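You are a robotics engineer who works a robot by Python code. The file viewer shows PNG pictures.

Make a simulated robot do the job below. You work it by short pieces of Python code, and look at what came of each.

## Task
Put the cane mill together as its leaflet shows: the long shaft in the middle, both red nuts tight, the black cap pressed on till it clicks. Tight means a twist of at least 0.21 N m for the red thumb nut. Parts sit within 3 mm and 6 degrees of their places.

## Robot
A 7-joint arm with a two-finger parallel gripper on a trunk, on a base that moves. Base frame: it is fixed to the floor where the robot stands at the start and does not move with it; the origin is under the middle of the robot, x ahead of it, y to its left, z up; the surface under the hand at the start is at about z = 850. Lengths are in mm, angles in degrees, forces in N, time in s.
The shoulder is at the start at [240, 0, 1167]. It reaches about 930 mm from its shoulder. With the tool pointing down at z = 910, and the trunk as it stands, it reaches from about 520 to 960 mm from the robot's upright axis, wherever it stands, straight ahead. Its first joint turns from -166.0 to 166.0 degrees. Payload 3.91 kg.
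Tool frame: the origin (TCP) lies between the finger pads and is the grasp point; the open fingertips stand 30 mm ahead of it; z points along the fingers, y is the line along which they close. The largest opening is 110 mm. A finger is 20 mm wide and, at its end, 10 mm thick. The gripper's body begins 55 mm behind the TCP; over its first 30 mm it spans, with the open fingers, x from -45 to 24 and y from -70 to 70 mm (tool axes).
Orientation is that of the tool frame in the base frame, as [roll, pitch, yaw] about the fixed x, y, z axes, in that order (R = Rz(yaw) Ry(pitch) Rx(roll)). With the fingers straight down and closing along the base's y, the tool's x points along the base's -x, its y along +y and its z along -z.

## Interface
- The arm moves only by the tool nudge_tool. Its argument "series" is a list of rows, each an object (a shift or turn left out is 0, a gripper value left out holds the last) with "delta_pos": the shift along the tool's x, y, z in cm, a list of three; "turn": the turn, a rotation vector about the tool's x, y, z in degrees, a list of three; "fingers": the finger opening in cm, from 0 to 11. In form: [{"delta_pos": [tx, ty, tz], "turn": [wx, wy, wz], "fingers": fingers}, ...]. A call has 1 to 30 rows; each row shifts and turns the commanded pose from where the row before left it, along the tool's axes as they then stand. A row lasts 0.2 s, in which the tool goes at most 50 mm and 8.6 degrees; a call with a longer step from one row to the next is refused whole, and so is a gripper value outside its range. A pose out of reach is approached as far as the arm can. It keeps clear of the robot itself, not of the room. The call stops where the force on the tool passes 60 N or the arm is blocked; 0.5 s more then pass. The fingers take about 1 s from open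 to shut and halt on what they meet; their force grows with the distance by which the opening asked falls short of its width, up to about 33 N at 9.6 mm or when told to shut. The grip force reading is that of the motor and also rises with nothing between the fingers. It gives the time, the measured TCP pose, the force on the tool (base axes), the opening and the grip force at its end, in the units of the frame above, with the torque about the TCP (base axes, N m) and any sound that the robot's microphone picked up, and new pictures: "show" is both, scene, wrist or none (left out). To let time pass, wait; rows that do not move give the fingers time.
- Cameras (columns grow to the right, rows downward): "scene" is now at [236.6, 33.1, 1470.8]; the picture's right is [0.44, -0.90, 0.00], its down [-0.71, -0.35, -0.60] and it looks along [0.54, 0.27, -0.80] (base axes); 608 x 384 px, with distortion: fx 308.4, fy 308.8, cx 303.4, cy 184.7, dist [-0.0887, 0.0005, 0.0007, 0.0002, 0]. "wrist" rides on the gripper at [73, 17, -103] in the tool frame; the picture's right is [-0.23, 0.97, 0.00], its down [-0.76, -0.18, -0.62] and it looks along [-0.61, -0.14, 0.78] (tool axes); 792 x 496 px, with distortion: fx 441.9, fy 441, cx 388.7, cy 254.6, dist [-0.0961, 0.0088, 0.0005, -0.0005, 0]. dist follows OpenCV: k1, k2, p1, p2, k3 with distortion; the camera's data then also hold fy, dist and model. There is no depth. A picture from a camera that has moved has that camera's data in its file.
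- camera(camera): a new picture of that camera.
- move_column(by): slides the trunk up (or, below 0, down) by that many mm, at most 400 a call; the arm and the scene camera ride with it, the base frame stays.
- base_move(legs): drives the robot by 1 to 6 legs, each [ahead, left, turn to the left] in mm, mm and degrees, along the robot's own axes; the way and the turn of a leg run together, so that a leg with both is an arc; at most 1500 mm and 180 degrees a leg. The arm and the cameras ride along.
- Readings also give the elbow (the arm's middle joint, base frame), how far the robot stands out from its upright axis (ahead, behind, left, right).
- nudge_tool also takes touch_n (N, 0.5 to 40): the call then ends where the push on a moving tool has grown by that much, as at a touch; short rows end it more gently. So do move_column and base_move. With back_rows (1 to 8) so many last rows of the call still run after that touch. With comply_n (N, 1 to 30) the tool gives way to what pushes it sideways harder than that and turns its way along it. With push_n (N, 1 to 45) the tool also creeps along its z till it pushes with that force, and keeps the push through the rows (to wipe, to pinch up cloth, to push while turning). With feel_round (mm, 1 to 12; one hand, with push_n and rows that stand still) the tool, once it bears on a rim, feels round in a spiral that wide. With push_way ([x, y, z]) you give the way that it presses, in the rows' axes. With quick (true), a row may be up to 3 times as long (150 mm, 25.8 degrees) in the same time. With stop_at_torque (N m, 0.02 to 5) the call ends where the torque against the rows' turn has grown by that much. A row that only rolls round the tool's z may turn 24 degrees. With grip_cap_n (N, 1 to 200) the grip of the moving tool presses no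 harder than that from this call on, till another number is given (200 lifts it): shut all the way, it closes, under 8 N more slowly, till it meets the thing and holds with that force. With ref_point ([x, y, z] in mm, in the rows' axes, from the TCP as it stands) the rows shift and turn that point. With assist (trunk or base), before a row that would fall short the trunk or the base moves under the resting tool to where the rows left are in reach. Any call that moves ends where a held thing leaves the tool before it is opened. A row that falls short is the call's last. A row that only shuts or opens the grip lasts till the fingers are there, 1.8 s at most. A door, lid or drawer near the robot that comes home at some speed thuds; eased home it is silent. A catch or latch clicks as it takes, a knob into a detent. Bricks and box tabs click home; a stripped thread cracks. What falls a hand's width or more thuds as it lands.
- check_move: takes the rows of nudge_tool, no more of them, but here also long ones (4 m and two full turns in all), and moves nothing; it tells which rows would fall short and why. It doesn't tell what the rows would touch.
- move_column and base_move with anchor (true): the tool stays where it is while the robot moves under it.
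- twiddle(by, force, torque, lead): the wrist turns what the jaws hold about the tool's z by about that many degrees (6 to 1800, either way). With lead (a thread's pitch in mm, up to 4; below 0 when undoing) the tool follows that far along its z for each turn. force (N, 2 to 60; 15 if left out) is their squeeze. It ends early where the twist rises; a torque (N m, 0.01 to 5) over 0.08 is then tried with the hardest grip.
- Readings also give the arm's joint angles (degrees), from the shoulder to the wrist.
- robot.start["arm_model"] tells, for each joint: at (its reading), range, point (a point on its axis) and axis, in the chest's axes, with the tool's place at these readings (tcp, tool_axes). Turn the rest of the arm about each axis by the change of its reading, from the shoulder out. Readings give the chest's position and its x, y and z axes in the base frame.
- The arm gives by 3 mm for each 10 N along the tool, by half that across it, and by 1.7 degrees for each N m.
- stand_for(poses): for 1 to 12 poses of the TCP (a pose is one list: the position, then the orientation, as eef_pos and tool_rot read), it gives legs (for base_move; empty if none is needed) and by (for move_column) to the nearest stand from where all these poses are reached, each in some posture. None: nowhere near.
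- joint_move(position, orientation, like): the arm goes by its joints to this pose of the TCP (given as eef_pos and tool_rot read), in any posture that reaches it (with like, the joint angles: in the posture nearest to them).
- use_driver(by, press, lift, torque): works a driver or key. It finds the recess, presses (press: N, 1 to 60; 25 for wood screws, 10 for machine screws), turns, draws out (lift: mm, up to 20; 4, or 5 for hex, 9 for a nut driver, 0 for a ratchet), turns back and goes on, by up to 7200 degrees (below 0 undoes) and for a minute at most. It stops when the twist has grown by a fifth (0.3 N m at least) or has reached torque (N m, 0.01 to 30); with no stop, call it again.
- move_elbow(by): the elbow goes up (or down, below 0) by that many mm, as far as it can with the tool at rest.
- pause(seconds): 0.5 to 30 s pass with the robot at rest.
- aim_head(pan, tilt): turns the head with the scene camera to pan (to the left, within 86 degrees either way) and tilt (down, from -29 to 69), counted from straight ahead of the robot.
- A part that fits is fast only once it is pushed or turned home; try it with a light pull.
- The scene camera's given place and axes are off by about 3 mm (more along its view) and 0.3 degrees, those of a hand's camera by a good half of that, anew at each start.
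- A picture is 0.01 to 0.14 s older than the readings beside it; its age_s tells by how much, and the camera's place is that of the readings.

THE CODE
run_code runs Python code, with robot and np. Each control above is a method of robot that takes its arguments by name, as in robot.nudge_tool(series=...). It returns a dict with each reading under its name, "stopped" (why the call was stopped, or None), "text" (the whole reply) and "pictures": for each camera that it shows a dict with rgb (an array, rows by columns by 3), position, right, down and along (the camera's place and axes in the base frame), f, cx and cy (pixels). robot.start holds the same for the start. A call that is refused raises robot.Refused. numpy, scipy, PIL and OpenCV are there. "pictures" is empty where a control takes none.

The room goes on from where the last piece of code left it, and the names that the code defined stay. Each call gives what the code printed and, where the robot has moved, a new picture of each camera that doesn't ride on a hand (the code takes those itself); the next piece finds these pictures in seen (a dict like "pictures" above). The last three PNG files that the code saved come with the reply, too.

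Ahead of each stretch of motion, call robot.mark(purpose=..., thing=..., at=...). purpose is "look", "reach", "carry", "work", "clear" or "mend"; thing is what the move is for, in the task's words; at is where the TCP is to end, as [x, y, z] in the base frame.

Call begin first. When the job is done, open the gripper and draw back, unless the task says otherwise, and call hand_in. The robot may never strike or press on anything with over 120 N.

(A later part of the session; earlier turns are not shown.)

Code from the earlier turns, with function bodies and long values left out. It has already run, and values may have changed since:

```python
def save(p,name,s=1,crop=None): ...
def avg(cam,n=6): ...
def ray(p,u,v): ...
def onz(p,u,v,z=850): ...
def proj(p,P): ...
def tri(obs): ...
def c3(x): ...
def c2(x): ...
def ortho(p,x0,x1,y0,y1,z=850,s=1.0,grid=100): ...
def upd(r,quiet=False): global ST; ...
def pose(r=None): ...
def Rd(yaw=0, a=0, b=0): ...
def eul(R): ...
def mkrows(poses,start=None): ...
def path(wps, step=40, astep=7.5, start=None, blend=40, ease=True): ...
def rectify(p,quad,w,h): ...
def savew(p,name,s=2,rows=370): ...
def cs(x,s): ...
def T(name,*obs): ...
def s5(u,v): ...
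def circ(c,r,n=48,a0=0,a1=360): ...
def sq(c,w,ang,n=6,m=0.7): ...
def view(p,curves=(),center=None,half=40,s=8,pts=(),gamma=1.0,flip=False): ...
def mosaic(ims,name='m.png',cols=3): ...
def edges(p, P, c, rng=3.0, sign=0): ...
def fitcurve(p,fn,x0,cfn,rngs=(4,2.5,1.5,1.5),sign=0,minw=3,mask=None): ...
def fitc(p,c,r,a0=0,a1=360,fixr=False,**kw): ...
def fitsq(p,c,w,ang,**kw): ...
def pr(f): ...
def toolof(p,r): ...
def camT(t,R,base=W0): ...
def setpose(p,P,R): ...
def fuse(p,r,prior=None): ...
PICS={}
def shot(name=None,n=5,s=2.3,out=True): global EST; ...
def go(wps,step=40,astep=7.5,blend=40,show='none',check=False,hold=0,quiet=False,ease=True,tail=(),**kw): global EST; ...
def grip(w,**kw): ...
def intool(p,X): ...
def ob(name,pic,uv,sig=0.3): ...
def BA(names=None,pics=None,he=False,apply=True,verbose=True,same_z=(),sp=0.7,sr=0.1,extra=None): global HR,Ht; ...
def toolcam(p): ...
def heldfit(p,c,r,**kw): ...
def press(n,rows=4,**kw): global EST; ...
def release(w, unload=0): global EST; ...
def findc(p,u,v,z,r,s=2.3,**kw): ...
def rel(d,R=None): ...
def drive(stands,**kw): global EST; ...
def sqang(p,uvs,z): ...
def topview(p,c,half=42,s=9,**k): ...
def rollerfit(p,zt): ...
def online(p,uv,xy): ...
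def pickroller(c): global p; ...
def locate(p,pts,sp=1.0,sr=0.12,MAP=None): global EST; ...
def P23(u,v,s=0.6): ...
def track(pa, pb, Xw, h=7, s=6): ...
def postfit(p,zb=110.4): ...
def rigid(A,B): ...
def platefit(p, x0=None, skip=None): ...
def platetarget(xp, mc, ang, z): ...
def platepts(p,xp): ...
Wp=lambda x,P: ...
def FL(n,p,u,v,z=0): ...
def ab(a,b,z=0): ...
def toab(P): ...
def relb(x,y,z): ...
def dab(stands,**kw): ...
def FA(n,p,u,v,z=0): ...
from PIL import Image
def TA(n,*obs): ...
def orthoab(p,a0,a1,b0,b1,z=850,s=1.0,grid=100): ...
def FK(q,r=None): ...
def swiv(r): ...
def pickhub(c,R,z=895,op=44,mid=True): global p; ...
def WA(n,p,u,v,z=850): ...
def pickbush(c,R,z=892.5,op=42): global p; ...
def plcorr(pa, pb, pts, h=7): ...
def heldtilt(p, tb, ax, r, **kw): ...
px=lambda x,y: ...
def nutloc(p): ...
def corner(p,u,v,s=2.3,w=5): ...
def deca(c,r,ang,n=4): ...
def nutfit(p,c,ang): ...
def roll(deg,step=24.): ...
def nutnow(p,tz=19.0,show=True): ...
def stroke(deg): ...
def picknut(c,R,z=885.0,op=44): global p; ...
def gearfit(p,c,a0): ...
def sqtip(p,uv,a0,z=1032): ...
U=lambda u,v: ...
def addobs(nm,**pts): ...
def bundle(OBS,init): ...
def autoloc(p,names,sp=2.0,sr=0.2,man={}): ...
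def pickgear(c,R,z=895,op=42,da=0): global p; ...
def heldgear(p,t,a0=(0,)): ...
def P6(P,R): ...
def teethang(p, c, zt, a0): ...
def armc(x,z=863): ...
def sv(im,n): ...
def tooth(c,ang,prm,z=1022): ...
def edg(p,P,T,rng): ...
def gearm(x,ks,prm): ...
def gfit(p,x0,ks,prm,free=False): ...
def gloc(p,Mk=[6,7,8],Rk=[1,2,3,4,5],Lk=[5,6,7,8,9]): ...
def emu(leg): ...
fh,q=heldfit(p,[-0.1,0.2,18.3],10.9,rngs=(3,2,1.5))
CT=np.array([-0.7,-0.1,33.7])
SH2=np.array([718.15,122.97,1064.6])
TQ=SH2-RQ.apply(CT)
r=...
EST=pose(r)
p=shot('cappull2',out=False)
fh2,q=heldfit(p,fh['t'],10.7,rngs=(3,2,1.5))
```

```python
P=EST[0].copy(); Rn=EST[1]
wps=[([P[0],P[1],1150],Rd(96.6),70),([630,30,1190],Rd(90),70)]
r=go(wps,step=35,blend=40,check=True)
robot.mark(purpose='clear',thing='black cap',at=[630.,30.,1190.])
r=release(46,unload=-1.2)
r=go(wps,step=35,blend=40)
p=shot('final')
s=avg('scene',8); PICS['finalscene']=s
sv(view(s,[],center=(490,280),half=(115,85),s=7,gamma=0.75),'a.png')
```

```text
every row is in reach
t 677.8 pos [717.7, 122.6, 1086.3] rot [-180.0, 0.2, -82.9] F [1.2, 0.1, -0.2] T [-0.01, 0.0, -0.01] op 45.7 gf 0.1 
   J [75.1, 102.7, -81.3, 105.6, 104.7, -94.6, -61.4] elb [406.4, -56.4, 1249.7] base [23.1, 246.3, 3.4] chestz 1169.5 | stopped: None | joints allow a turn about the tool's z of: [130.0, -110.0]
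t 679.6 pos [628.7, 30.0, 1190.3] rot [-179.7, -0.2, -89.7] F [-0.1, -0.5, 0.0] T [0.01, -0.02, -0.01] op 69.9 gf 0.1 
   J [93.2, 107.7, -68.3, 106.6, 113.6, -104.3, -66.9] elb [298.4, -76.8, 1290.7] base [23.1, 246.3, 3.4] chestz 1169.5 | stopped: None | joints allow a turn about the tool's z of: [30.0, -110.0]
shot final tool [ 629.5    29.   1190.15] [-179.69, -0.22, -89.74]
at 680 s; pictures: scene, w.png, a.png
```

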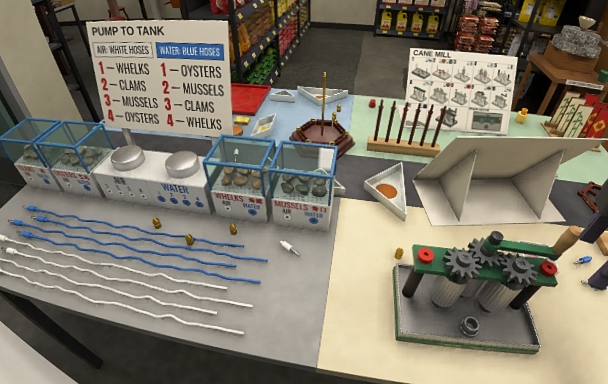

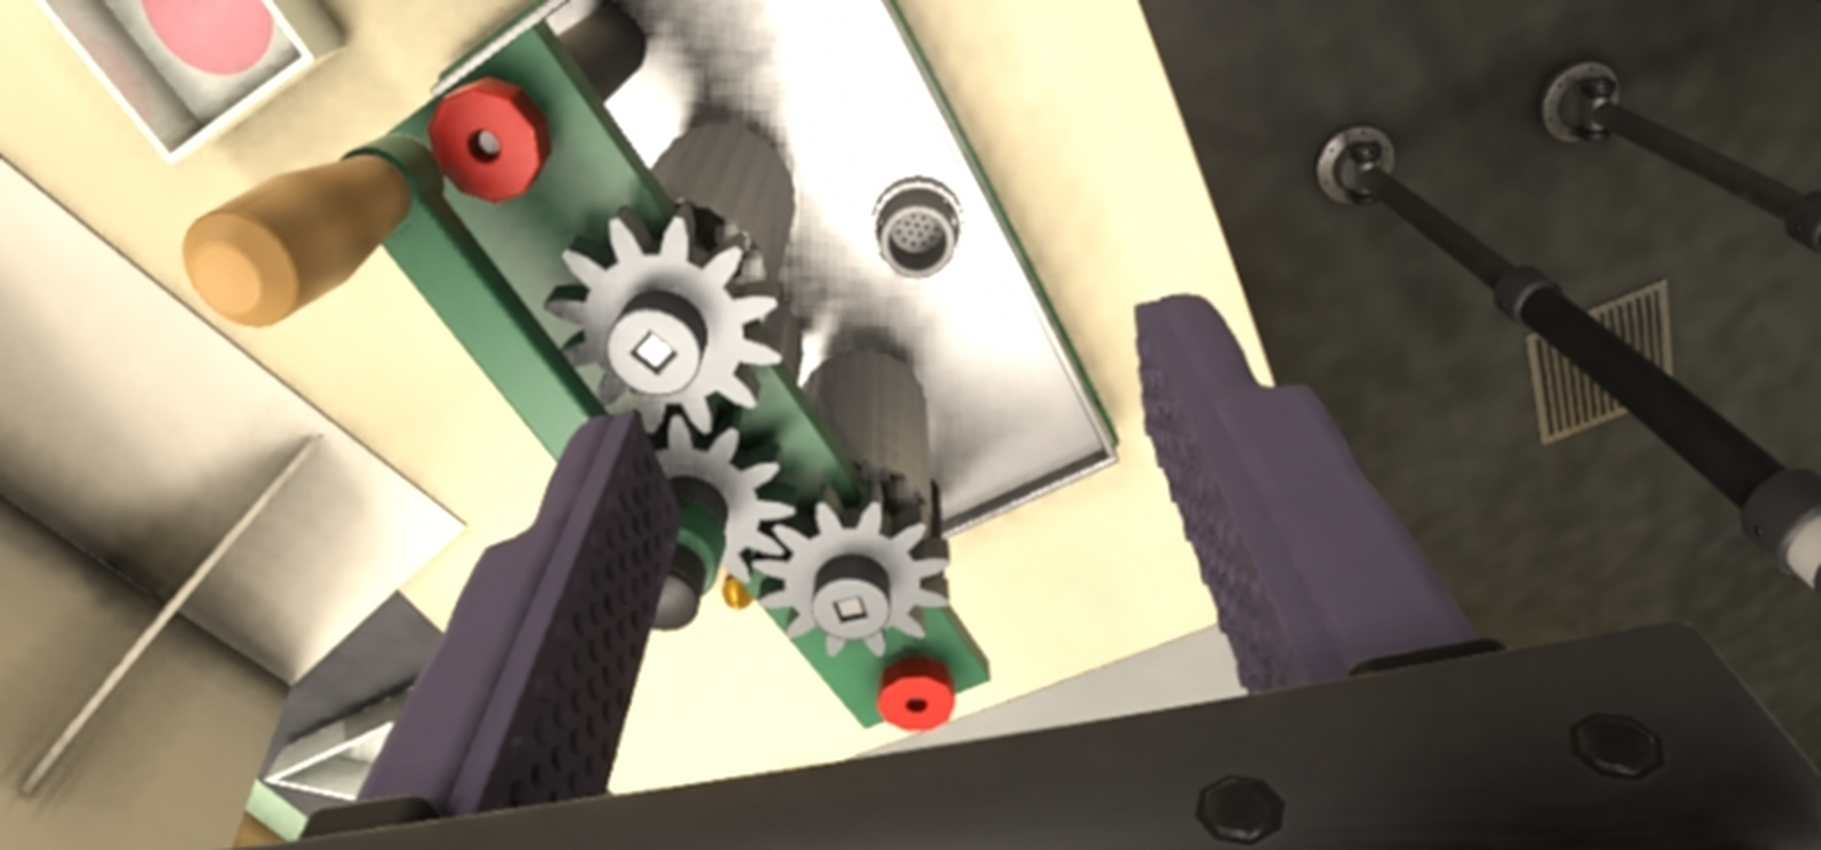

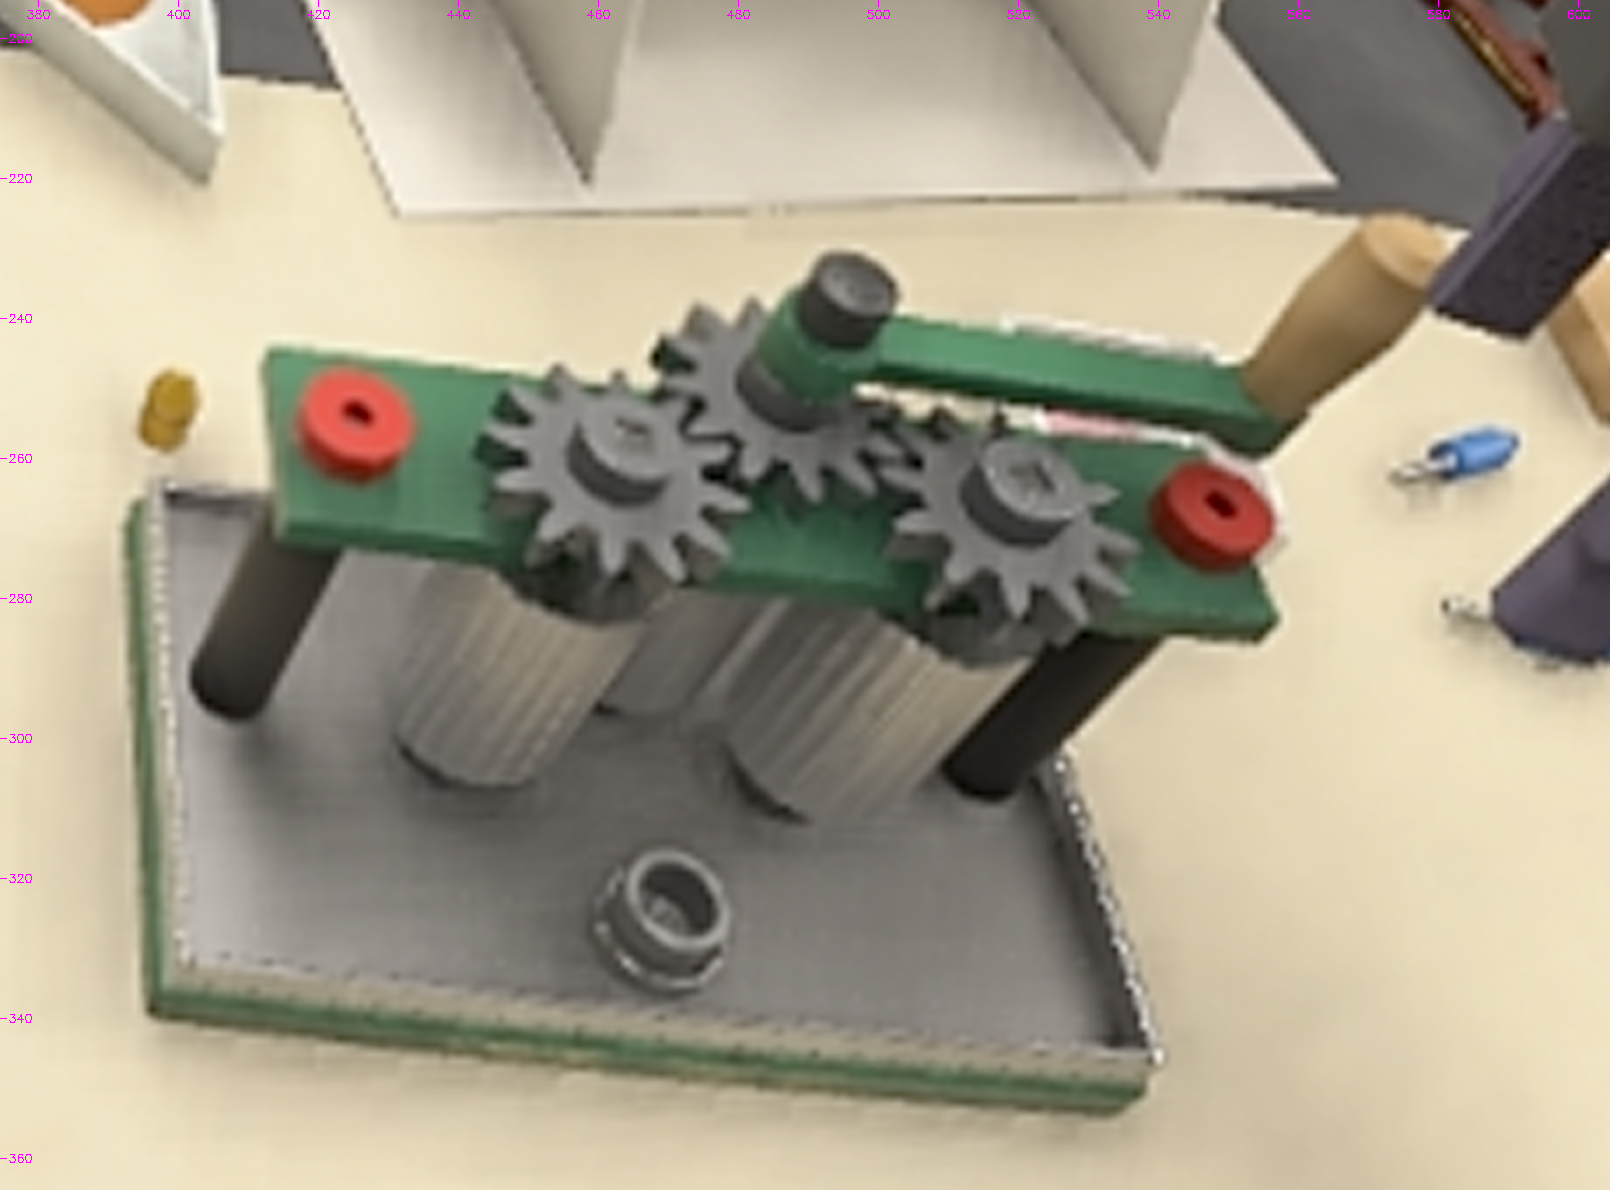

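```python
names=[n for n,v in globals().items() if isinstance(v,dict) and 'rgb' in v and 'position' in v]
print(names)
import glob
print(sorted(glob.glob('*.png')))
d=np.array(s['along'])+np.array(s['right'])*(462-s['cx'])/s['f']+np.array(s['down'])*(90-s['cy'])/s['f']
Lf=onz(s,462,128,860); print(Lf)
Lc=Lf+[20,5,130]
allp={**{('g:'+n):globals()[n] for n in names},**PICS}
c=[]
for k,q in allp.items():
    try:
        uv=proj(q,Lc); dd=(Lc-np.array(q['position']))@np.array(q['along'])
        if dd>0 and 30<uv[0]<q['rgb'].shape[1]-30 and 30<uv[1]<q['rgb'].shape[0]-30: c.append((round(dd/q['f'],2),k,uv.round().tolist()))
    except Exception as e: pass
print(sorted(c)[:10])
```

```text
['S0', 'W0', 'S1', 'S2', 'S3', 'W1', 'S4', 'W2', 'S5', 'W3', 'S6', 'W4', 'g', 'p', 's', 'W5', 'W6', 'q', 'S7', 'S8', 'pp', 'pb', 'S9', 'pA', 'S10', 'pl', 'S11', 'S12', 'pu', 'S13', 'pd', 'S14', 'S15', 'S16', 'S17', 'S18', 'S19', 'S20', 'S21', 'S22', 'S23', 'pOver', 'S24', 'S25', 'g0']
['a.png', 'b.png', 'c.png', 'leaf.png', 'm.png', 'm2.png', 'o.png', 'o0.png', 'o1.png', 's.png', 's0.png', 's1.png', 's1z.png', 's2.png', 's3.png', 's4.png', 's5.png', 'w.png', 'w0.png', 'w1.png', 'w2.png', 'w3.png', 'w4.png']
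[1469.41417664  172.82631373  860.        ]
[(np.float64(1.14), 'f1held', [211.0, 382.0]), (np.float64(1.46), 'g:W1', [366.0, 139.0]), (np.float64(1.67), 'g:W2', [429.0, 336.0]), (np.float64(2.01), 'g:S19', [245.0, 240.0]), (np.float64(2.01), 'g:S20', [245.0, 239.0]), (np.float64(2.01), 'g:S21', [245.0, 240.0]), (np.float64(2.11), 'g:S17', [172.0, 223.0]), (np.float64(2.11), 'g:S18', [210.0, 225.0]), (np.float64(2.25), 'g:S22', [528.0, 203.0]), (np.float64(3.09), 'g:S25', [541.0, 127.0])]
at 680 s; pictures: none, as the robot has not moved
```

View leaf.png

```text
The path leaf.png is not an absolute path, it should start with `/`. Maybe you meant /leaf.png?
```

```python
im=Image.open('leaf.png'); print(im.size); im.save('a.png')
```

```text
(1800, 1400)
at 680 s; pictures: a.png
```

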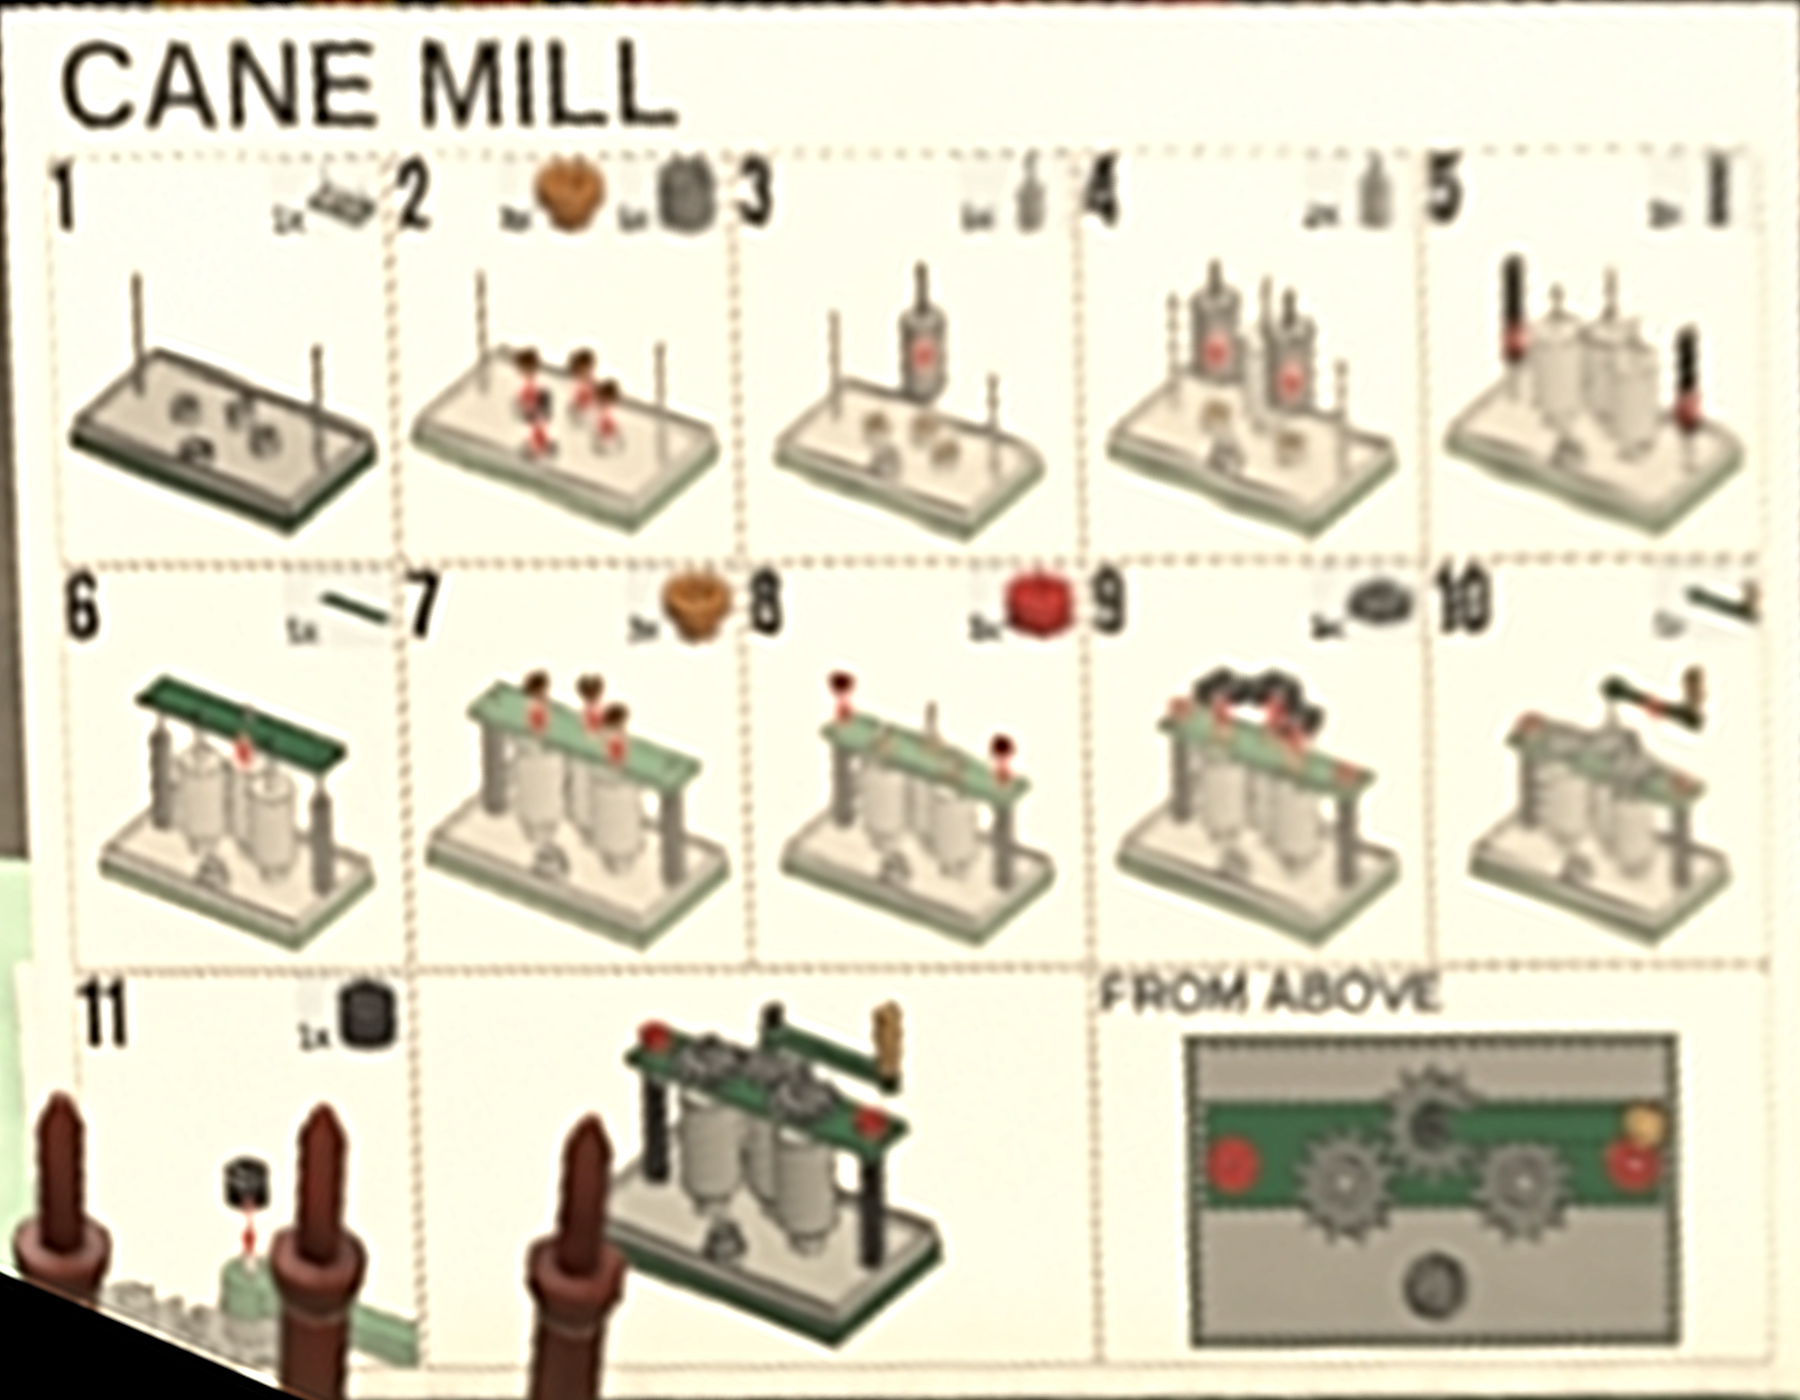

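Request:
hand_in()

```text
Handed in.
```

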